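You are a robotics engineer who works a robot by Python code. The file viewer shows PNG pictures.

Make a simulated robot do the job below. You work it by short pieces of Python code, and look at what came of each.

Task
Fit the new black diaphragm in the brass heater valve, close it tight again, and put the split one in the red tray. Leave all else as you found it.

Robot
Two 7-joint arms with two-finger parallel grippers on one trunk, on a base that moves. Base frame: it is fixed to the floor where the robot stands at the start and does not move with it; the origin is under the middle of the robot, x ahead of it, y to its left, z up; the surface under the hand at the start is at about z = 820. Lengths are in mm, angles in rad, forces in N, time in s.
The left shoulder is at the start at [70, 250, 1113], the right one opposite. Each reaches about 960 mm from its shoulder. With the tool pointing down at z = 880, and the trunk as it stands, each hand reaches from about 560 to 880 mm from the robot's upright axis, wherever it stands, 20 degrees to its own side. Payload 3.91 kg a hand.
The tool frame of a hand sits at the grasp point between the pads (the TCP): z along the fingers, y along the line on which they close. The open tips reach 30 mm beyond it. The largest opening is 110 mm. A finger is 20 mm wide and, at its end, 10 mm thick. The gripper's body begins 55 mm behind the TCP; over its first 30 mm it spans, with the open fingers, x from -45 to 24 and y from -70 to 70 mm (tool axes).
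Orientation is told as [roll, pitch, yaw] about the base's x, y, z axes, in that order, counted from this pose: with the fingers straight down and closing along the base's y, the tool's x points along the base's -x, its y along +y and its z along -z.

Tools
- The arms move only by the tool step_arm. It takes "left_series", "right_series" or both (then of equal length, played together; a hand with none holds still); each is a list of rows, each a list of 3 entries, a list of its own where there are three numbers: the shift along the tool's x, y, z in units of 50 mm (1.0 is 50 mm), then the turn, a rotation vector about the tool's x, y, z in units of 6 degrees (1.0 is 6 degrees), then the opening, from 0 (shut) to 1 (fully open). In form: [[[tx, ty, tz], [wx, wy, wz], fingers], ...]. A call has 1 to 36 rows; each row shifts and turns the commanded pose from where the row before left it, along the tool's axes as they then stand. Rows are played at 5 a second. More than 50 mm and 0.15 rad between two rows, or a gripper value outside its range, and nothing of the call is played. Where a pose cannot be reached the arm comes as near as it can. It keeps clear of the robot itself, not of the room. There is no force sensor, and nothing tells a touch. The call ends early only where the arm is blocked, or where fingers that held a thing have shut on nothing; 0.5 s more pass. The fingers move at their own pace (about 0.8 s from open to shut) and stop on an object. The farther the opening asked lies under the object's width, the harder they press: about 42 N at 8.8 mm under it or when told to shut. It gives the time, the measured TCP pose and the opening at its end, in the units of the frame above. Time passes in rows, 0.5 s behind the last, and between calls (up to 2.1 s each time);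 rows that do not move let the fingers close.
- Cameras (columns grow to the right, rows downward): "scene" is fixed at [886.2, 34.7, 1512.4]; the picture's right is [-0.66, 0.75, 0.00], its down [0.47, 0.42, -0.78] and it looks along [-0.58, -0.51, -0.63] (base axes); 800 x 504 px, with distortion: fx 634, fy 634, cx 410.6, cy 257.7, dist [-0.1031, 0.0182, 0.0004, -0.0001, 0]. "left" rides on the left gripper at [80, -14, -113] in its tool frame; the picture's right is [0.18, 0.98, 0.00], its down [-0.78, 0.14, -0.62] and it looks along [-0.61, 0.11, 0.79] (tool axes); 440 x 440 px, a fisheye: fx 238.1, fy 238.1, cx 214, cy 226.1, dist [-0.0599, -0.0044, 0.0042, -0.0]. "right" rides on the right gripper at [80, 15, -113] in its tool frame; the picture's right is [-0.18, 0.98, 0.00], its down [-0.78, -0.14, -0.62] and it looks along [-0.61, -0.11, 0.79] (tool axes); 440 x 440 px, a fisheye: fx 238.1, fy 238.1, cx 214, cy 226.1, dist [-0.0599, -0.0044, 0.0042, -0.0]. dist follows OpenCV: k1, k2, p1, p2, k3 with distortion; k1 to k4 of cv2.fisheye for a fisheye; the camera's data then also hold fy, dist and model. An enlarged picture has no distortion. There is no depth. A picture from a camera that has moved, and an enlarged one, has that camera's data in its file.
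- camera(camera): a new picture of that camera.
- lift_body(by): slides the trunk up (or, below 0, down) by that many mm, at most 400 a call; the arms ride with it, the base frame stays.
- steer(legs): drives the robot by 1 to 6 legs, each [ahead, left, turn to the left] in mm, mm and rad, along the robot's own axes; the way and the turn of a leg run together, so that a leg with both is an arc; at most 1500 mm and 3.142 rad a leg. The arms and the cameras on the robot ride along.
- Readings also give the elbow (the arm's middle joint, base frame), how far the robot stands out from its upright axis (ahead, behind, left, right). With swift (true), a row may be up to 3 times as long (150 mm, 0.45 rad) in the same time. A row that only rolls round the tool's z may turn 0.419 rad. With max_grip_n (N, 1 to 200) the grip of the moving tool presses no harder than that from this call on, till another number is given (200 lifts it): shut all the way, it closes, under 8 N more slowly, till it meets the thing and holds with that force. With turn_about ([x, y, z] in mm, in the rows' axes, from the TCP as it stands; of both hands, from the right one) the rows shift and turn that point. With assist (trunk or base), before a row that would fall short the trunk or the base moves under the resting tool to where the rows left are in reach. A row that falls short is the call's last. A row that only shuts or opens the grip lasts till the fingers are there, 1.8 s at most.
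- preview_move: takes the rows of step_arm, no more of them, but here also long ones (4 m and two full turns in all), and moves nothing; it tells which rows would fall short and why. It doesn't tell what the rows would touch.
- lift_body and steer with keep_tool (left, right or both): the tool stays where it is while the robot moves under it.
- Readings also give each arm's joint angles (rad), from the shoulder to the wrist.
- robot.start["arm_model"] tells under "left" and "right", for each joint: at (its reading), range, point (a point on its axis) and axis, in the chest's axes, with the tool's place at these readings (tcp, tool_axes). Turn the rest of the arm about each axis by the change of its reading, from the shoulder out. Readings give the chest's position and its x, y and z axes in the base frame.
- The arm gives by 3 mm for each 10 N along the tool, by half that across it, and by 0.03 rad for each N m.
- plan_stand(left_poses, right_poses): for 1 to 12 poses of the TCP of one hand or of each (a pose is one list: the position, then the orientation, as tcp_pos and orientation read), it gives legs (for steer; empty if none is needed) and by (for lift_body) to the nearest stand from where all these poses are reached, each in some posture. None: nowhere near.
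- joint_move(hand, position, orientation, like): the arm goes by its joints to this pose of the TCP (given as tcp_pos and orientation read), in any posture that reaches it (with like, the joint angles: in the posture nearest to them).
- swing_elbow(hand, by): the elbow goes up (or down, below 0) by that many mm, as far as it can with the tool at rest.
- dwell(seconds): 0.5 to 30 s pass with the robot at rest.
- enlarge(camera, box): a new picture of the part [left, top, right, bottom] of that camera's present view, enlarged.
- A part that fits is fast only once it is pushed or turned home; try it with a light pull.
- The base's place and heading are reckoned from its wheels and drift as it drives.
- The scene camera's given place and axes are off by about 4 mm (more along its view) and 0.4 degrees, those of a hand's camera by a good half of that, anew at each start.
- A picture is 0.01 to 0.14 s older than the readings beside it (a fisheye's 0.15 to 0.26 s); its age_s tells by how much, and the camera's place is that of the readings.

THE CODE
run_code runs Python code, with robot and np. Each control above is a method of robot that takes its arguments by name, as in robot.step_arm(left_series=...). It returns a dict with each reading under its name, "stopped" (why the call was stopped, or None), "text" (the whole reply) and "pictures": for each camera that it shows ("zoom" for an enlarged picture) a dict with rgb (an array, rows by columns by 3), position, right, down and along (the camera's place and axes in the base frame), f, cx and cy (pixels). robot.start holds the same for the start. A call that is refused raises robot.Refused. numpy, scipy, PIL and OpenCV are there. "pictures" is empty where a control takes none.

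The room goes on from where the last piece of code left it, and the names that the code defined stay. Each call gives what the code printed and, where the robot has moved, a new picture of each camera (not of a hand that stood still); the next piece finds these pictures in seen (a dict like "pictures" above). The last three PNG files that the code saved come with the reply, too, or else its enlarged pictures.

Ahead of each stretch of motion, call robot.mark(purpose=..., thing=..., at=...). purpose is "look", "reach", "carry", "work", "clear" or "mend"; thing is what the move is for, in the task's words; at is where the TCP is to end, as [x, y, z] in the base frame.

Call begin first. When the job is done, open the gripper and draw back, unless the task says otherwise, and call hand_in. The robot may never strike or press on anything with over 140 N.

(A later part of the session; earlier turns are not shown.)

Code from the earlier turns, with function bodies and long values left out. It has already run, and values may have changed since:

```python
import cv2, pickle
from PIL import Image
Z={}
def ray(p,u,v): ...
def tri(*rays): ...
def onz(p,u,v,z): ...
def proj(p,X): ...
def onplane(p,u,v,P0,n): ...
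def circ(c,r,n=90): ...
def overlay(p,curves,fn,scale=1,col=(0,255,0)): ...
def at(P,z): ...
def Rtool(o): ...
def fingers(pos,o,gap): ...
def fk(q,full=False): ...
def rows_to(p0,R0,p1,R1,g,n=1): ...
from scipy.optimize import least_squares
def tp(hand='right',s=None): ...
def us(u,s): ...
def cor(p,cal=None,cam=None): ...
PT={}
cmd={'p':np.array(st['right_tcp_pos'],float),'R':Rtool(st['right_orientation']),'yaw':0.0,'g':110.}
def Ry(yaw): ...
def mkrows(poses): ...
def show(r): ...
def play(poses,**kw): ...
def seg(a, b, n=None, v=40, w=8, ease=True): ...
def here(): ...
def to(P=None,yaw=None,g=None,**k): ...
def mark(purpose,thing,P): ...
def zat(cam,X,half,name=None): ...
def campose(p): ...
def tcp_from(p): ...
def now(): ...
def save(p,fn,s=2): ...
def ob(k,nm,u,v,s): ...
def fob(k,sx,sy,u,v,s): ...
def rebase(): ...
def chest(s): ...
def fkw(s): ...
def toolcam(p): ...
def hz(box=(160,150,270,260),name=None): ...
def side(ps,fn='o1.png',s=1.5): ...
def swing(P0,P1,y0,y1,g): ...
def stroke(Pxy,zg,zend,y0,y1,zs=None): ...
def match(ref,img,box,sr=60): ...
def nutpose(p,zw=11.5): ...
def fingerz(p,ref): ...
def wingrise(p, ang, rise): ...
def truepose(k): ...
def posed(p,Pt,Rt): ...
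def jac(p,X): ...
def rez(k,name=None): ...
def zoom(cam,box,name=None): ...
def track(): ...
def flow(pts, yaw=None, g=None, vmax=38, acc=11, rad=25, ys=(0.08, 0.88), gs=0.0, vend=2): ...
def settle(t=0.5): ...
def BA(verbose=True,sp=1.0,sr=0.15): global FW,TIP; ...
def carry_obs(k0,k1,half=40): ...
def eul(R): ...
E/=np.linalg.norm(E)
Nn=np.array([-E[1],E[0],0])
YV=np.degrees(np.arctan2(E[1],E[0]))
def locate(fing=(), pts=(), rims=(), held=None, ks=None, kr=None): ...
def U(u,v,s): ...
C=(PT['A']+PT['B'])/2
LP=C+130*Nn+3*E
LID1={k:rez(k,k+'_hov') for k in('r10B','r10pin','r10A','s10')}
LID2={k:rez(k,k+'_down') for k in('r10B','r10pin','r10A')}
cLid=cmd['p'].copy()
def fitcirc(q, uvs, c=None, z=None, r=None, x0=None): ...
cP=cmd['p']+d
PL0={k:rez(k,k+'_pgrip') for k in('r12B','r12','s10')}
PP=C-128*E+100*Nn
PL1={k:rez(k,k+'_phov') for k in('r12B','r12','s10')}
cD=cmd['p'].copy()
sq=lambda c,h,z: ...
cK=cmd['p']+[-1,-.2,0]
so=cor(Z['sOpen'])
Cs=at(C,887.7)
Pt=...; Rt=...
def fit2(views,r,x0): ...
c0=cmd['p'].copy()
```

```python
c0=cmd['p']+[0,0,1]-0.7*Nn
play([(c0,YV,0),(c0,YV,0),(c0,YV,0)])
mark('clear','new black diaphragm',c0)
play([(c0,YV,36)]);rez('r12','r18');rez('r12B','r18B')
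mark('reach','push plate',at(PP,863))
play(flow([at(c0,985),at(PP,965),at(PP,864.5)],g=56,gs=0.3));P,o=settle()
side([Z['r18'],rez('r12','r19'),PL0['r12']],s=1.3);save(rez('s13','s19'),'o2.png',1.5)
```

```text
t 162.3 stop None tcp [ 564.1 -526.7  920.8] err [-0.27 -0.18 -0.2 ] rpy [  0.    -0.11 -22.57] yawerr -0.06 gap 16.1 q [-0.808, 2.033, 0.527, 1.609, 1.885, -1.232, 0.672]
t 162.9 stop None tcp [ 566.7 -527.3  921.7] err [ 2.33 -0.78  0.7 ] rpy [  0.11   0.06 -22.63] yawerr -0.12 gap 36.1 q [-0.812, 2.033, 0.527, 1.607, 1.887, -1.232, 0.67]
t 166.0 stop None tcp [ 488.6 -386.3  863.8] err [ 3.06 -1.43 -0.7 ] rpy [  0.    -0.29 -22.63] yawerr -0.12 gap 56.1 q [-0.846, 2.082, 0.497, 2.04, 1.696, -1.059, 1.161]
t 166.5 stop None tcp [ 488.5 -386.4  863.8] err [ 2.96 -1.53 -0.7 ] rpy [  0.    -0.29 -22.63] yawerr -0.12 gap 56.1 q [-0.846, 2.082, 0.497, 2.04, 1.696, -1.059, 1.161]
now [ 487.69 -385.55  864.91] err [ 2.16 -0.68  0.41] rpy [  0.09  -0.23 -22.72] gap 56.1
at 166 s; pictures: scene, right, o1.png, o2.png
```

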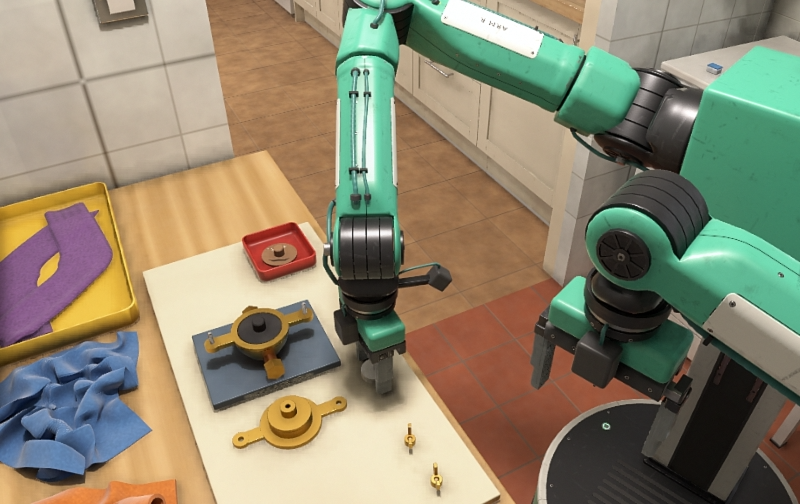

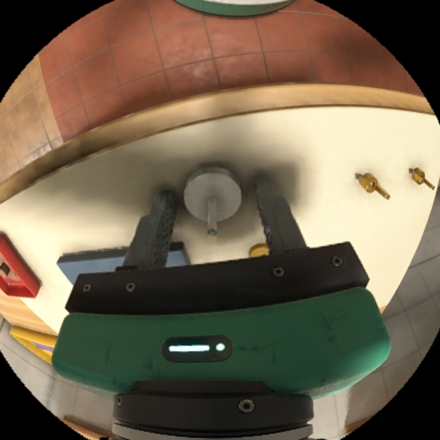

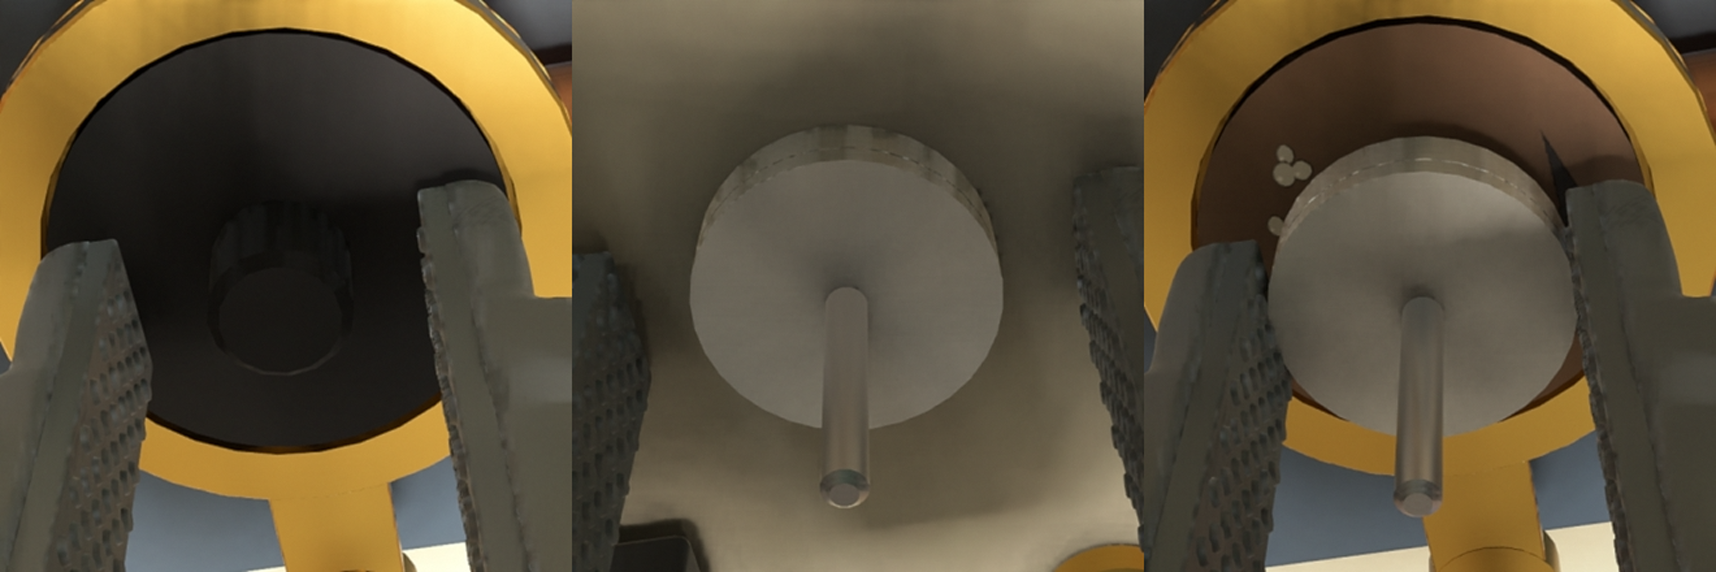

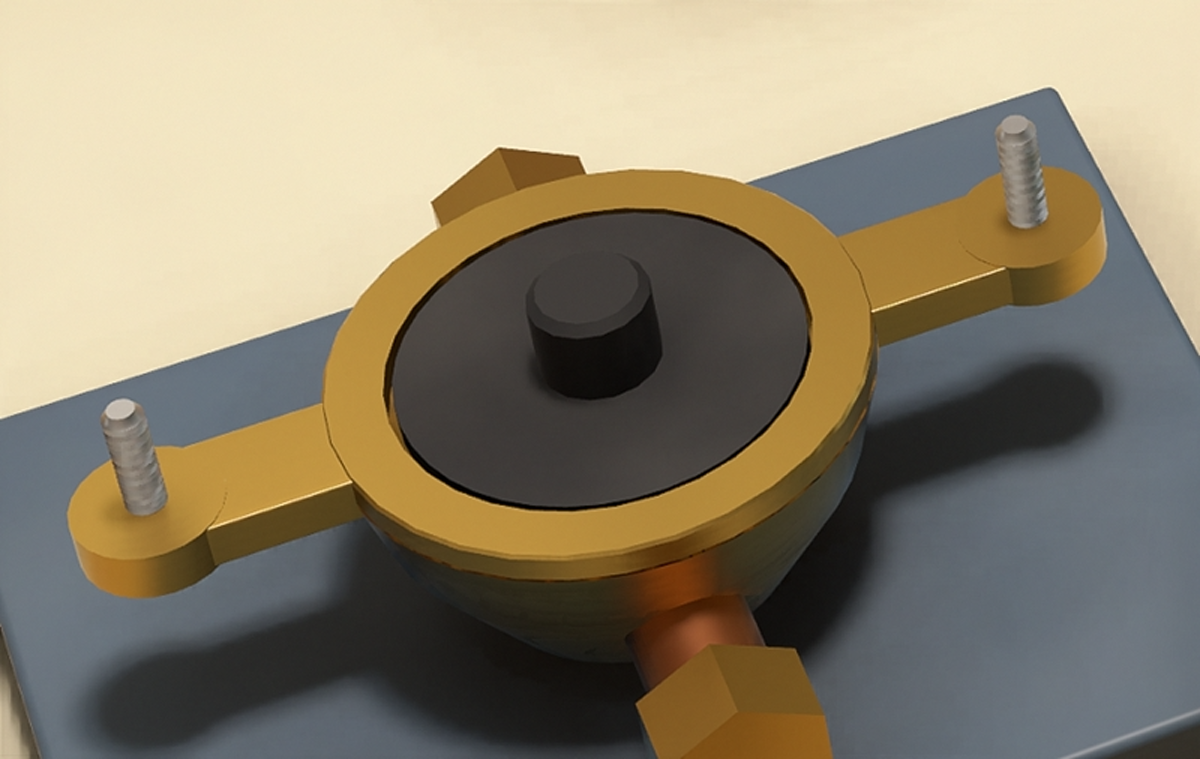

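```python
c0=cmd['p']-1.1*E-0.3*Nn-[0,0,.7]
play([(c0,YV,56),(c0,YV,56),(c0,YV,0)])
mark('carry','push plate (onto the new diaphragm)',at(C,927))
cP2=cP+[-.9,0,0]
play(flow([at(c0,975),at(cP2,988),at(cP2,936.5)],rad=28,vend=1));P,o=settle()
side([rez('r12','r20'),PL1['r12']]);save(rez('s13','s20'),'o2.png',1.5);side([rez('r12B','r20B'),PL1['r12B']],'o3.png')
```

```text
t 168.3 stop None tcp [ 485.5 -385.9  863.5] err [ 1.09 -1.18 -0.3 ] rpy [ -0.23  -0.34 -22.69] yawerr -0.17 gap 36.9 q [-0.845, 2.082, 0.494, 2.046, 1.689, -1.058, 1.168]
t 171.3 stop None tcp [ 566.  -527.   937.2] err [ 1.56 -0.98  0.7 ] rpy [ -0.23  -0.34 -22.69] yawerr -0.17 gap 36.9 q [-0.782, 2.032, 0.538, 1.614, 1.883, -1.265, 0.679]
t 171.8 stop None tcp [ 566.  -527.   937.1] err [ 1.56 -0.98  0.6 ] rpy [ -0.23  -0.34 -22.69] yawerr -0.17 gap 36.9 q [-0.782, 2.032, 0.538, 1.613, 1.883, -1.265, 0.679]
now [ 567.34 -525.93  937.27] err [2.9  0.09 0.77] rpy [ -0.02  -0.4  -22.68] gap 36.9
at 172 s; pictures: scene, right, o1.png, o2.png, o3.png
```

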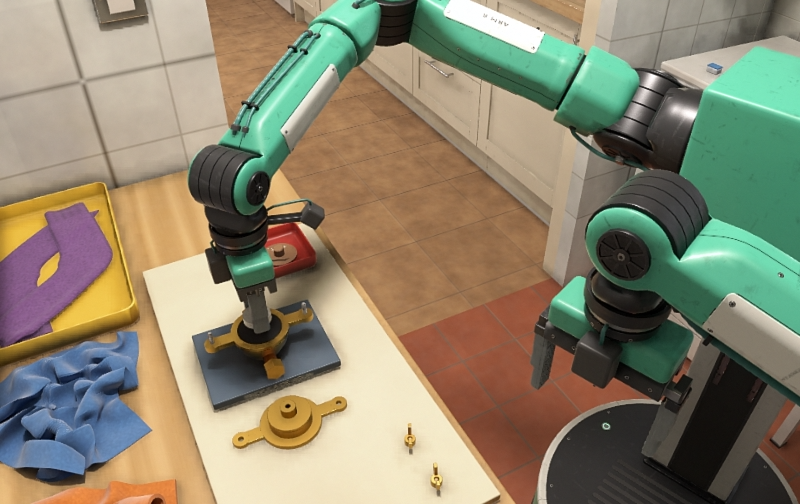

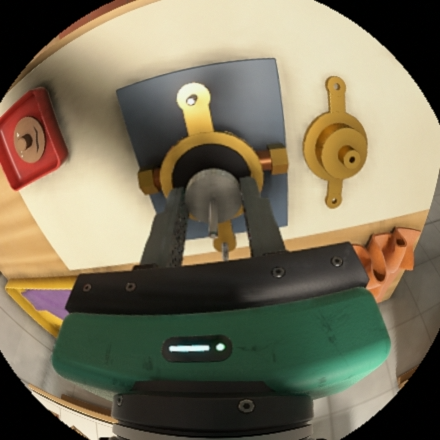

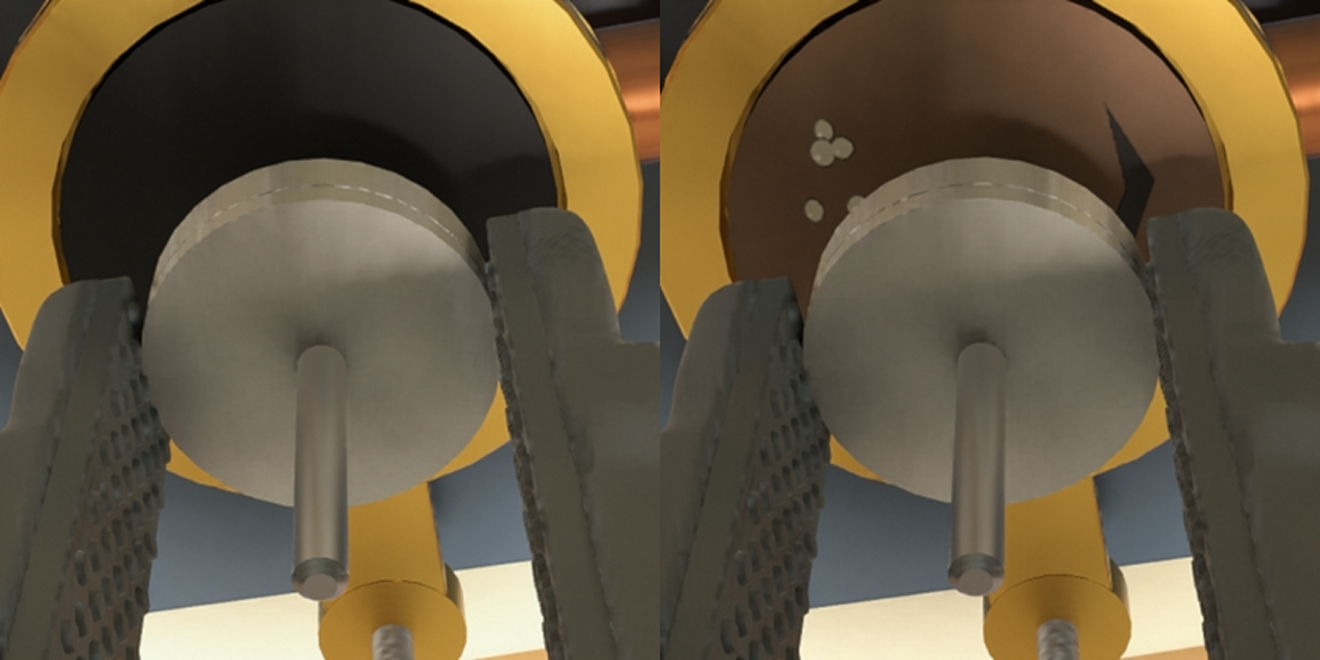

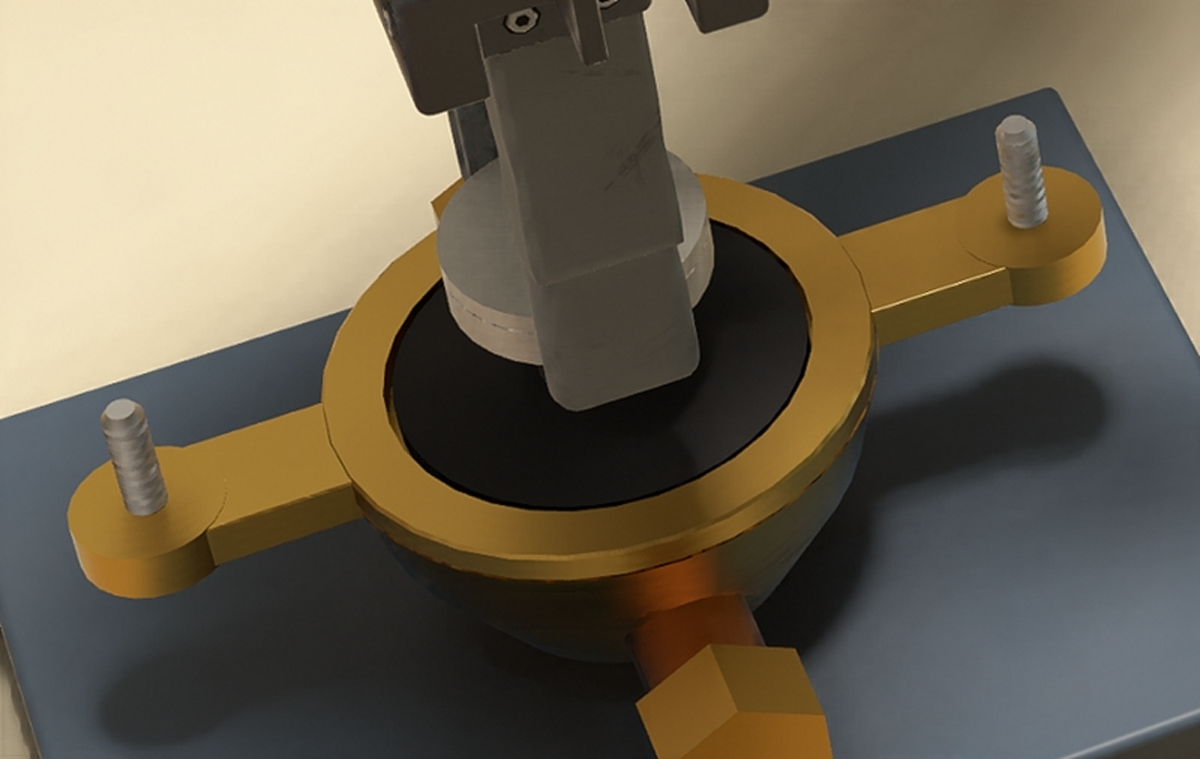

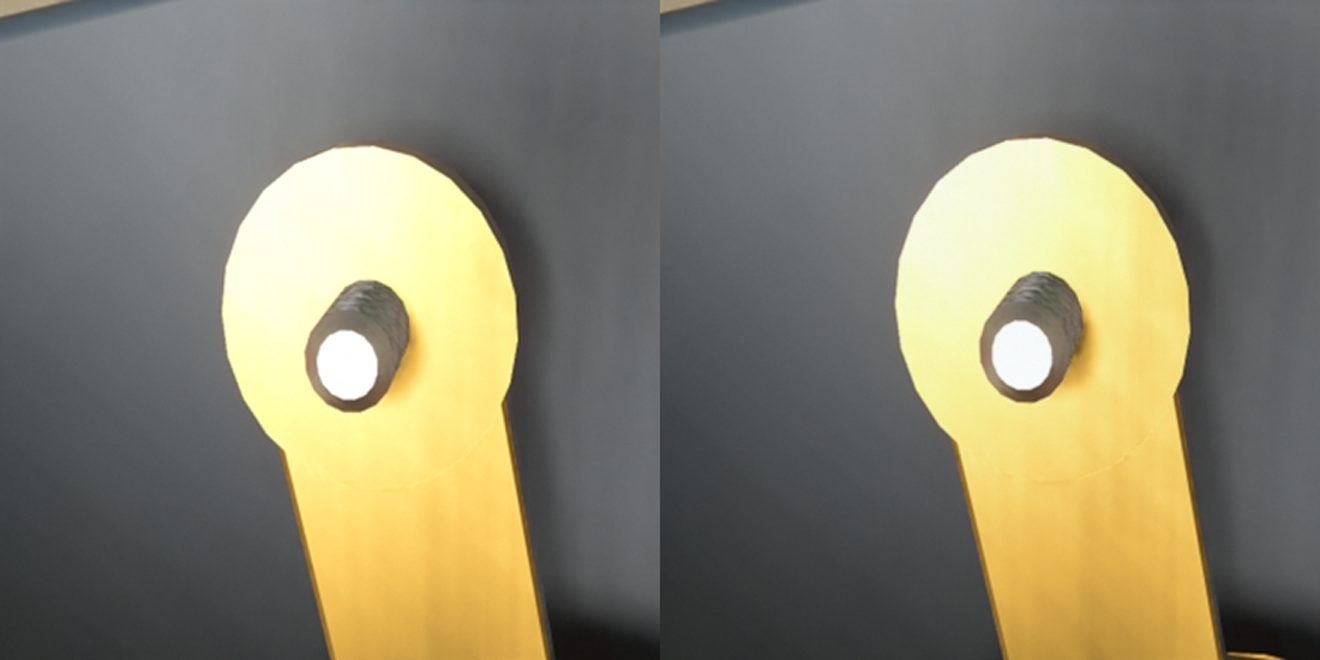

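```python
Pt,Rt,_=locate(pts=[('r20B',PT['B'],*U(347,365,1.5))],rims=[('r20',Cs,30.8,*U(u,v,1.5)) for u,v in[(52,205),(565,200),(105,58),(510,55)]]+[('r20',Cs,39.7,*U(u,v,1.5)) for u,v in[(200,485),(480,455),(641,200)]],kr='r20')
X=fit2([(posed(Z['r20'],Pt,Rt),[U(u,v,1.5) for u,v in[(143,350),(320,199),(380,496),(260,495),(480,425)]]),(cor(Z['s20']),[U(u,v,1.5) for u,v in[(437,240),(470,183),(690,172),(707,215),(500,311)]])],18.95,at(C,914))
KN=onz(cor(Z['s19']),*U(588,287,1.5),901.7);print('knob',KN,KN-C,'plate-knob',X-KN)
```

```text
hand [ 566.24 -525.    938.03] [  0.04  -0.5  -22.75] minus cmd [1.8  1.03 1.53] cost 19.4 sd [0.15 0.16 0.34] held in tool []
[ 566.36 -524.71  915.75] off [0.88 1.55] [-0.04 -0.21 -0.05  0.05 -0.04  0.05 -0.35 -0.4   0.08 -0.46]
knob [ 565.26 -525.98  901.7 ] [-0.23  0.29 -4.41] plate-knob [ 1.1   1.27 14.05]
at 172 s; pictures: none, as the robot has not moved
```

```python
from scipy.ndimage import map_coordinates,gaussian_filter
def edges(q,c,r,angs,w=6,sign=0,thr=4):
    im=gaussian_filter(q['rgb'].astype(float),(0.7,0.7,0));out=[];H,W=im.shape[:2]
    for a in np.radians(angs):
        d=np.array([np.cos(a),np.sin(a),0]);p0=proj(q,c+r*d)[0];t=proj(q,c+r*d+0.5*np.array([-d[1],d[0],0]))[0]-p0;n=np.array([t[1],-t[0]]);n/=np.linalg.norm(n)
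        if n@(proj(q,c+(r+1)*d)[0]-p0)<0:n=-n
        if not(w+2<p0[0]<W-w-2 and w+2<p0[1]<H-w-2):continue
        s=np.arange(-w,w+.01,.25);P=p0+s[:,None]*n
        v=np.stack([map_coordinates(im[...,k],[P[:,1],P[:,0]],order=1) for k in range(3)],1);g=(v[4:]-v[:-4])
        m=np.linalg.norm(g,axis=1) if sign==0 else sign*g.sum(1);i=m.argmax()
        if m[i]>thr:out.append(tuple(P[i+2]))
    return out
def dots(q,uvs,fn,s=2):
    im=cv2.resize(np.ascontiguousarray(q['rgb']),None,fx=s,fy=s,interpolation=cv2.INTER_CUBIC)
    for u,v in uvs:cv2.circle(im,(int((u+.5)*s),int((v+.5)*s)),2,(0,255,0),-1)
    Image.fromarray(im).save(fn)
rg=lambda *ab:np.concatenate([np.arange(a,b,4.) for a,b in ab])+YV
qh=posed(Z['r20'],Pt,Rt);qs=cor(Z['s20'])
e_seat=edges(qh,Cs,30.8,rg((88,275)),4,1);e_fl=edges(qh,Cs,39.7,rg((-32,-16),(18,32),(60,95),(265,295)),5)
e_pl=edges(qh,X,18.95,rg((-60,-15),(15,50),(130,230)),4)
e_ps=edges(qs,X,18.95,rg((-50,0),(178,220)),5);e_pb=edges(qs,X-[0,0,9],18.95,rg((5,50),(145,165)),5)
e_ss=edges(qs,Cs,30.8,rg((-40,220)),3,1)
dots(qh,e_seat+e_fl+e_pl,'o1.png');dots(qs,e_ps+e_pb+e_ss,'o2.png',1.5)
print('seat in scene',fitcirc(qs,e_ss,z=887.7)[0])
for rs,rf in((30.8,39.7),(30.9,39.5)):
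    Pt,Rt,_=locate(pts=[('r20B',PT['B'],*U(347,365,1.5))],rims=[('r20',Cs,rs,*uv) for uv in e_seat]+[('r20',Cs,rf,*uv) for uv in e_fl],kr='r20')
    X2=fit2([(posed(Z['r20'],Pt,Rt),e_pl),(qs,e_ps)],18.95,at(C,914));print('plate-knob',X2-KN)
```

```text
seat in scene (array([ 565.65, -526.42]), 887.7, np.float64(30.809286977543927))
hand [ 566.03 -524.82  937.88] [ -0.    -0.54 -22.71] minus cmd [1.59 1.2  1.38] cost 16.9 sd [0.12 0.13 0.18] held in tool []
[ 566.26 -524.92  916.01] off [0.77 1.34] [-0.16 -0.07 -0.12 -0.12 -0.07  0.09  0.09 -0.06 -0.05  0.02 -0.02 -0.01
  0.02  0.05  0.32  0.4  -0.01 -0.02  0.02  0.01  0.22  0.26  0.23  0.23
  0.31  0.15  0.22  0.25  0.16  0.19  0.29  0.15  0.13  0.15  0.21  0.18
  0.07  0.12  0.12  0.04  0.12  0.01  0.04  0.08  0.15  0.23  0.24  0.13
  0.27  0.75  0.2   0.77  0.1   0.09  0.18  0.17  0.27 -0.22 -0.1   0.72
 -0.19 -0.12 -0.22 -0.13 -0.17 -0.27  0.83]
plate-knob [ 1.    1.05 14.31]
hand [ 565.99 -524.81  937.68] [ -0.04  -0.51 -22.71] minus cmd [1.55 1.21 1.18] cost 21.9 sd [0.12 0.13 0.18] held in tool []
[ 566.19 -524.96  915.83] off [0.7 1.3] [-0.21 -0.12 -0.17 -0.17 -0.12  0.04  0.04 -0.1  -0.09 -0.03 -0.07 -0.03
  0.    0.03  0.31  0.39 -0.01 -0.02  0.02  0.02  0.26  0.31  0.27  0.27
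  0.35  0.19  0.26  0.28  0.19  0.21  0.31  0.17  0.15  0.16  0.22  0.18
  0.07  0.11  0.11  0.03  0.11 -0.01  0.02  0.06  0.27  0.34  0.35  0.23
  0.37  0.84  0.28  0.85  0.17  0.15  0.23  0.21  0.3  -0.25 -0.12  0.72
 -0.19 -0.11 -0.2  -0.11 -0.14 -0.22  0.89]
plate-knob [ 0.93  1.01 14.13]
at 172 s; pictures: o1.png, o2.png
```

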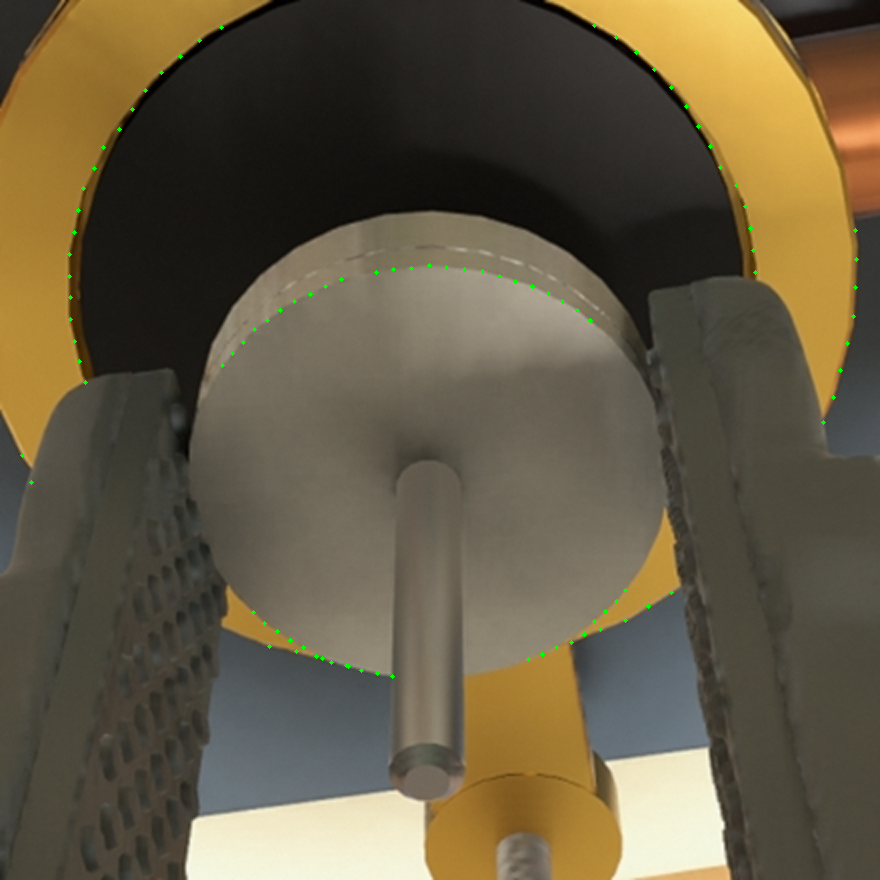

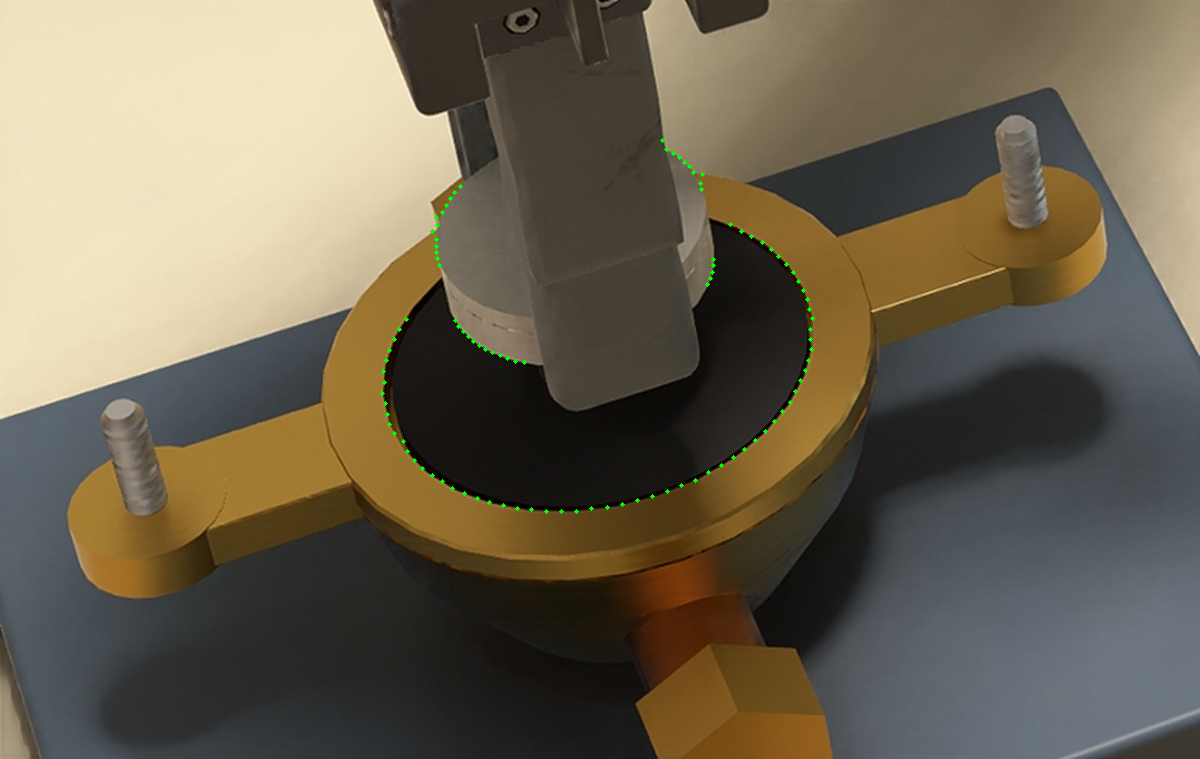

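```python
def fit2(views,r,x0):
    s=least_squares(lambda x:[np.linalg.norm(onz(q,u,v,x[2])[:2]-x[:2])-r for q,uvs in views for u,v in uvs],x0,loss='soft_l1',f_scale=.15);print(s.x,'off',s.x[:2]-C[:2],'rms',round(np.sqrt(np.mean(s.fun**2)),2));return s.x
c0=cmd['p'].copy()
play([(c0+[-.8,-1.15,-z],YV,0) for z in(1.5,3.5,5.5,7.5,10,12)]);P,o=settle()
side([rez('r12','r21'),PL0['r12']]);side([rez('r12B','r21B'),PL0['r12B']],'o3.png')
ps=rez('s10');Image.fromarray(np.hstack([a['rgb'][60:360,230:530] for a in(ps,PL0['s10'])])).resize((1200,600),Image.BICUBIC).save('o2.png')
```

```text
t 173.1 stop None tcp [ 566.  -527.9  925.1] err [ 2.36 -0.73  0.6 ] rpy [ -0.11  -0.34 -22.69] yawerr -0.17 gap 36.9 q [-0.801, 2.028, 0.532, 1.611, 1.878, -1.243, 0.675]
t 173.6 stop None tcp [ 566.  -528.   925.1] err [ 2.36 -0.83  0.6 ] rpy [ -0.11  -0.34 -22.69] yawerr -0.17 gap 36.9 q [-0.801, 2.028, 0.532, 1.611, 1.878, -1.243, 0.675]
now [ 566.5  -527.75  927.07] err [ 2.86 -0.58  2.57] rpy [ -0.    -0.48 -22.67] gap 36.9
at 174 s; pictures: scene, right, o1.png, o3.png, o2.png
```

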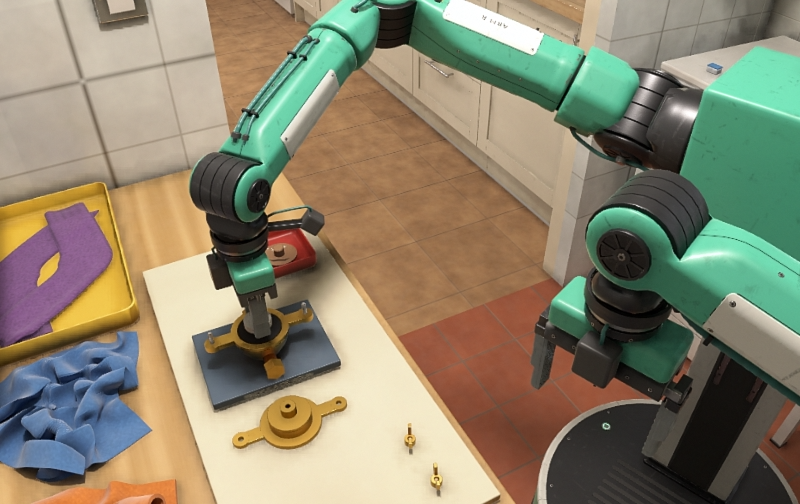

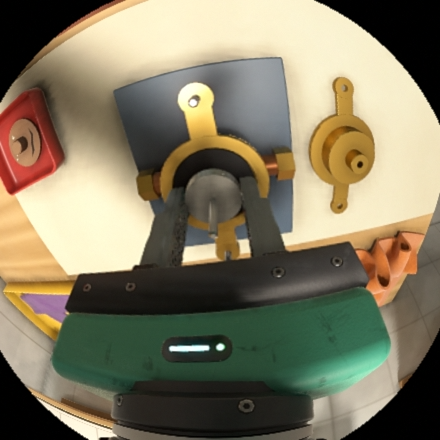

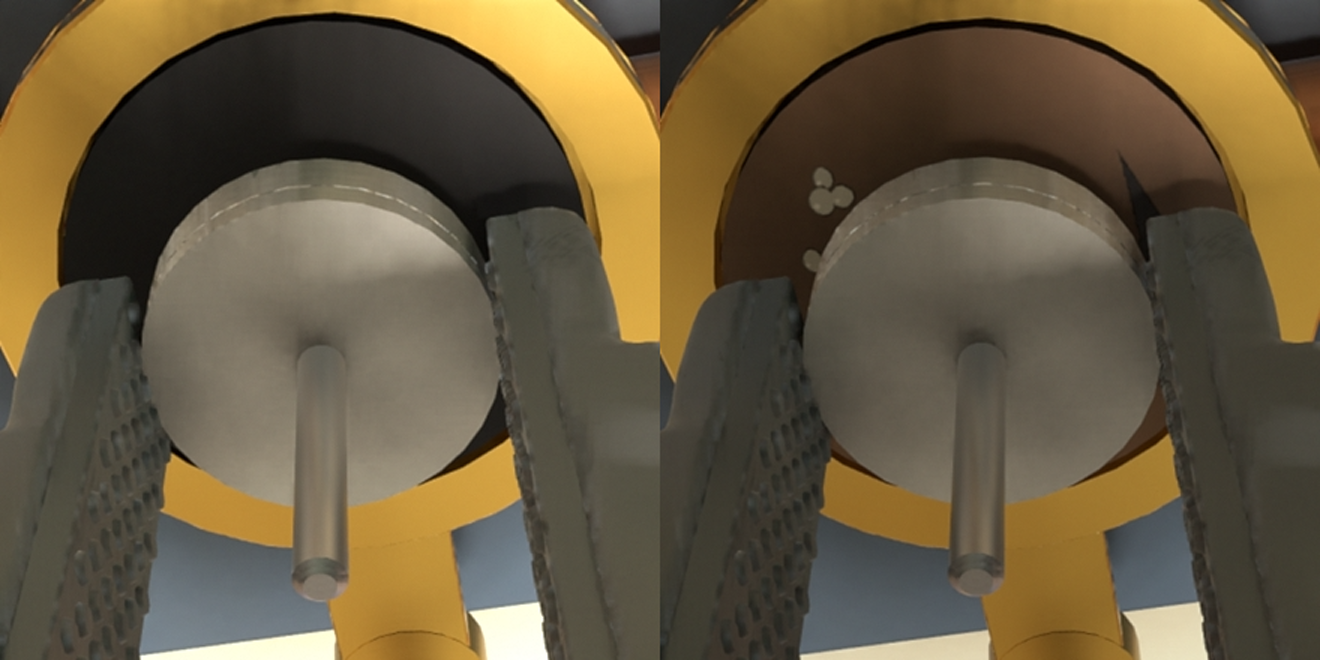

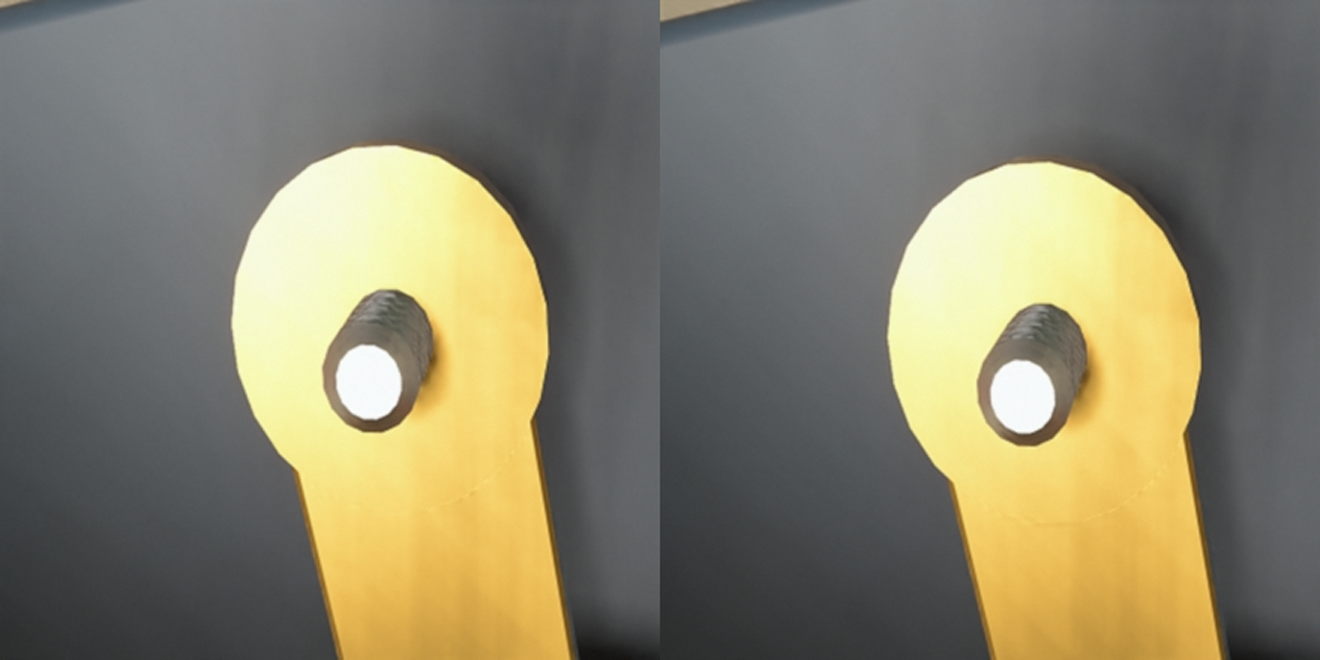

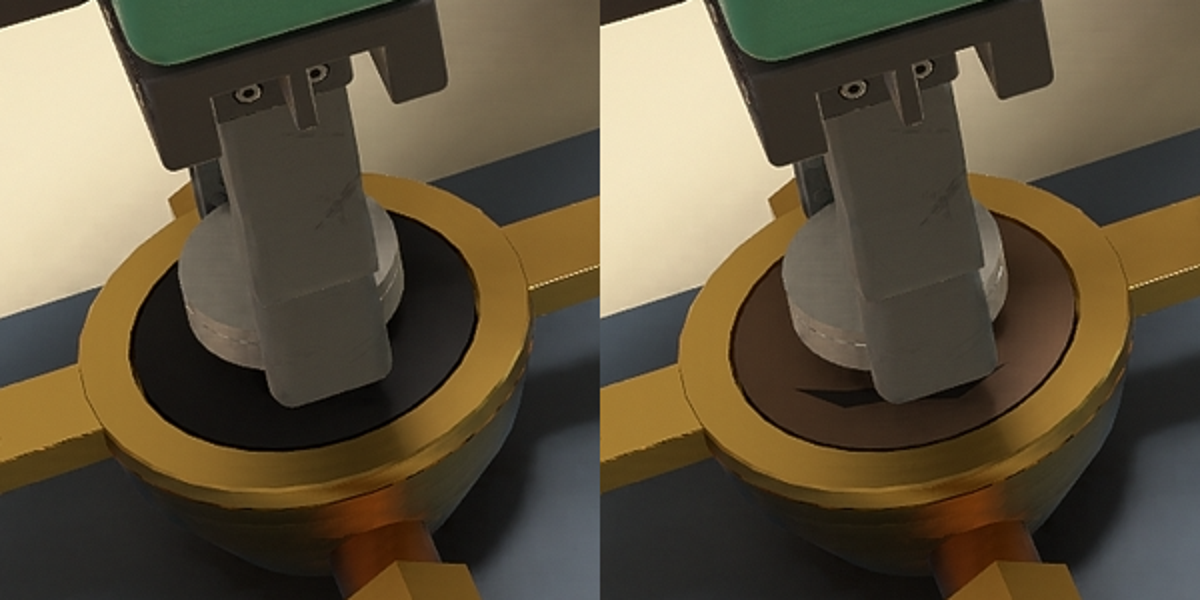

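```python
def studtop(p):
    g=p['rgb'].astype(int);m=((g.min(2)>215)&(g[...,2]>g[...,0]-12)).astype(np.uint8);n,l,s_,c=cv2.connectedComponentsWithStats(m)
    i=1+np.argmax(s_[1:,4]);return c[i],s_[i,4]
def valvepose(kr,kB,ra=((95,265),),fa=((-32,-16),(18,32),(70,100),(260,290))):
    uv,a=studtop(Z[kB]);Pt,Rt,_=locate(pts=[(kB,PT['B'],*uv)],kr=kr)
    for w in(7,4):
        qh=posed(Z[kr],Pt,Rt);es=edges(qh,Cs,30.8,rg(*ra),w,1);ef=edges(qh,Cs,39.8,rg(*fa),w,-1)
        Pt,Rt,_=locate(pts=[(kB,PT['B'],*uv)],rims=[(kr,Cs,30.8,*e_) for e_ in es]+[(kr,Cs,39.8,*e_) for e_ in ef],kr=kr)
    return Pt,Rt
for kr,kB,uv in(('r12_pgrip','r12B_pgrip',(976-660,583)),('r21','r21B',(320,586))):
    Pt,Rt=valvepose(kr,kB);X=onz(posed(Z[kr],Pt,Rt),*U(*uv,1.5),940)-C;print(kr,'pin e,n',X@E,X@Nn)
```

```text
hand [ 564.86 -526.22  927.16] [  0.05  -0.39 -22.65] minus cmd [1.22 0.95 2.66] cost 0.9 sd [0.18 0.28 1.18] held in tool []
hand [ 564.75 -525.88  928.54] [  0.11  -0.31 -22.59] minus cmd [1.11 1.29 4.04] cost 21.6 sd [0.09 0.11 0.22] held in tool []
hand [ 564.76 -525.91  928.44] [  0.09  -0.31 -22.59] minus cmd [1.12 1.27 3.94] cost 19.5 sd [0.09 0.11 0.22] held in tool []
r12_pgrip pin e,n 0.6653936543255927 -0.42975303840875406
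hand [ 565.29 -527.06  926.88] [ -0.    -0.48 -22.68] minus cmd [1.65 0.11 2.38] cost 0.7 sd [0.18 0.28 1.18] held in tool []
hand [ 565.24 -526.71  927.65] [  0.13  -0.26 -22.56] minus cmd [1.6  0.46 3.15] cost 38.2 sd [0.09 0.1  0.21] held in tool []
hand [ 565.3  -526.7   927.51] [ -0.01  -0.2  -22.57] minus cmd [1.66 0.47 3.01] cost 34.4 sd [0.09 0.1  0.21] held in tool []
r21 pin e,n 1.1109771264374024 -0.503070599235428
at 174 s; pictures: none, as the robot has not moved
```

```python
c0=cmd['p']+[0,0,.8]-0.6*E+0.5*Nn
play([(c0,YV,0),(c0,YV,0),(c0,YV,0)])
mark('clear','push plate',c0)
play([(c0,YV,58)]);rez('r12','r22');rez('r12B','r22B')
mark('reach','lid of the brass heater valve',at(LP,871))
cL=cLid+[-1.3,0,0]
play(flow([at(c0,1012),at(cL,1002),at(cL,871)],g=76,gs=0.3,rad=26));P,o=settle()
side([Z['r22'],Z['r12']]);ps=rez('s13','s22');overlay(cor(ps),[circ(PT['pin'],1.3),circ(at(C,904.6),19)],'o2.png',1.5)
side([rez('r10B','r23B'),LID2['r10B'],rez('r10pin','r23pin'),LID2['r10pin']],'o3.png',1)
```

```text
t 174.4 stop None tcp [ 565.9 -527.5  925.2] err [ 2.62 -1.02 -0.1 ] rpy [ -0.23  -0.34 -22.69] yawerr -0.17 gap 36.9 q [-0.799, 2.03, 0.531, 1.614, 1.876, -1.243, 0.679]
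t 175.0 stop None tcp [ 564.4 -527.   925.4] err [ 1.12 -0.52  0.1 ] rpy [ -0.23  -0.4  -22.63] yawerr -0.12 gap 57.9 q [-0.801, 2.03, 0.531, 1.614, 1.878, -1.243, 0.679]
t 178.0 stop None tcp [ 618.8 -408.4  870.7] err [ 2.06 -1.08 -0.3 ] rpy [ -0.11  -0.4  -22.63] yawerr -0.12 gap 76.0 q [-1.037, 2.304, 0.614, 1.593, 1.95, -1.051, 0.88]
t 178.5 stop None tcp [ 618.7 -408.4  870.8] err [ 1.96 -1.08 -0.2 ] rpy [ -0.11  -0.4  -22.63] yawerr -0.12 gap 76.0 q [-1.037, 2.304, 0.614, 1.593, 1.95, -1.051, 0.88]
now [ 618.86 -407.78  870.1 ] err [ 2.12 -0.46 -0.9 ] rpy [ -0.03  -0.35 -22.66] gap 76.0
at 178 s; pictures: scene, right, o1.png, o2.png, o3.png
```

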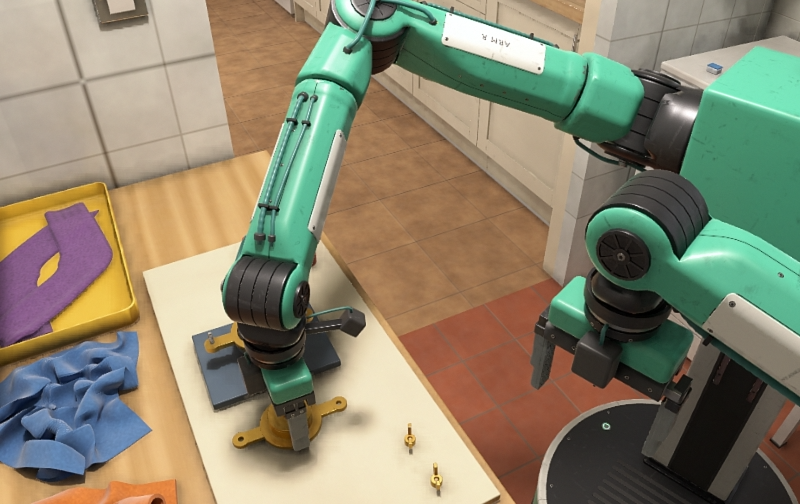

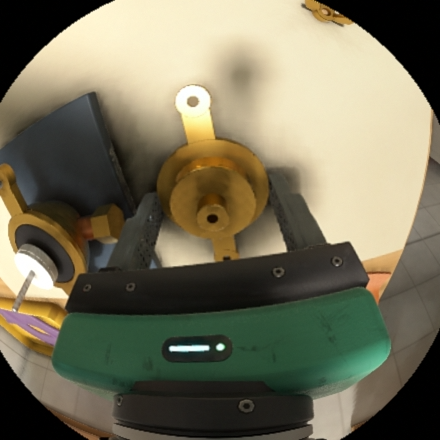

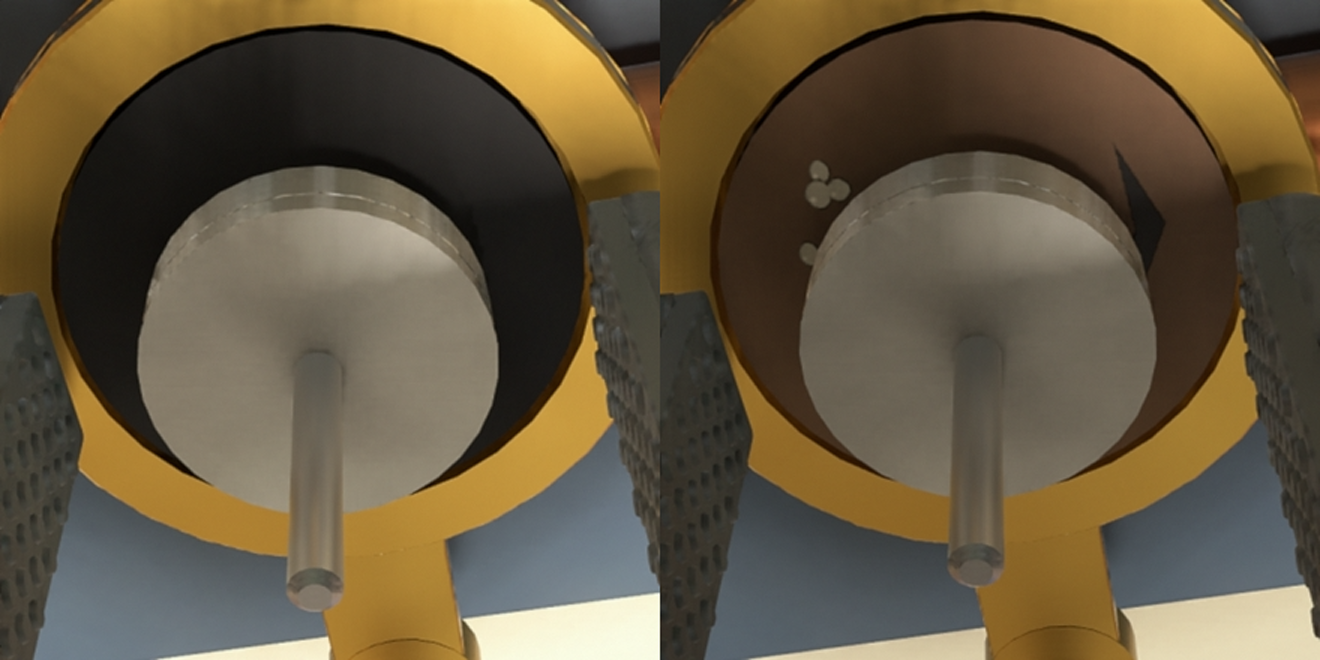

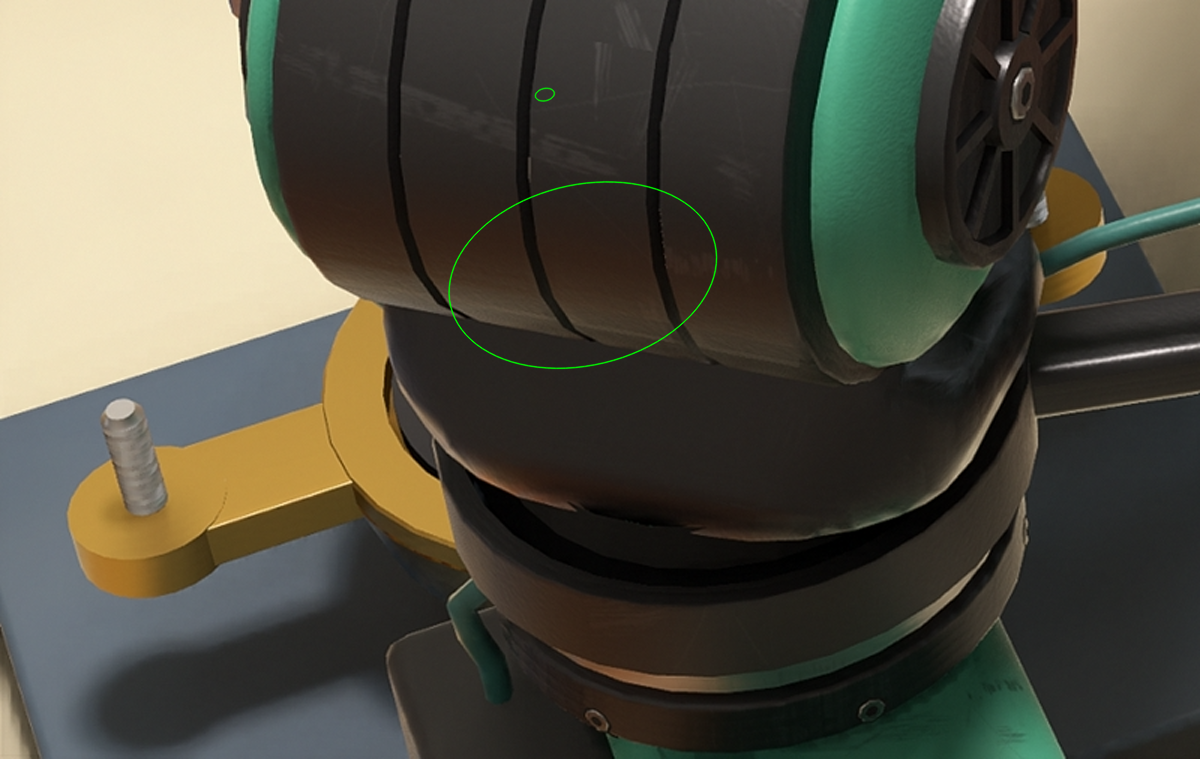

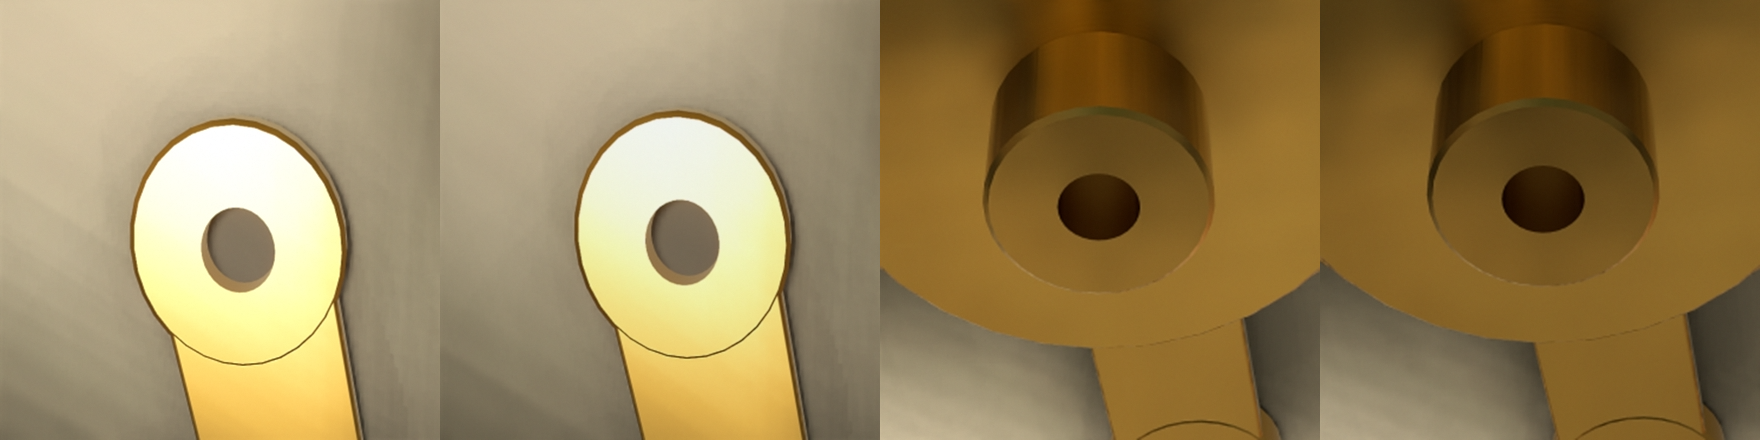

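```python
play([(cL,YV,0)])
mark('carry','lid (back onto the valve)',at(C,926))
cC2=np.array([563.8,-526.7,0])
play(flow([at(cL,1012),at(cC2,1022),at(cC2,964.5)],rad=24,vmax=30,vend=1));P,o=settle()
side([rez('r10B','r24B'),LID1['r10B'],rez('r10pin','r24pin'),LID1['r10pin']],'o1.png',1)
save(zoom('scene',[190,275,325,365],'s24'),'o2.png',2);save(zoom('right',[140,110,290,260],'r24'),'o3.png',2)
```

```text
t 179.5 stop None tcp [ 618.9 -407.2  870.2] err [ 2.16  0.12 -0.3 ] rpy [  0.06  -0.17 -22.52] yawerr -0.0 gap 55.9 q [-1.038, 2.302, 0.616, 1.588, 1.953, -1.052, 0.873]
t 183.3 stop None tcp [ 564.5 -525.7  964.1] err [ 0.7  1.  -0.4] rpy [  0.06  -0.17 -22.52] yawerr -0.0 gap 55.9 q [-0.728, 2.032, 0.539, 1.611, 1.906, -1.321, 0.67]
t 183.8 stop None tcp [ 564.6 -525.7  964. ] err [ 0.8  1.  -0.5] rpy [  0.06  -0.17 -22.52] yawerr -0.0 gap 55.9 q [-0.728, 2.032, 0.539, 1.611, 1.906, -1.321, 0.67]
now [ 565.73 -525.86  966.55] err [1.93 0.84 2.05] rpy [  0.16  -0.28 -22.72] gap 55.9
at 184 s; pictures: scene, right, o1.png, o2.png, o3.png
```

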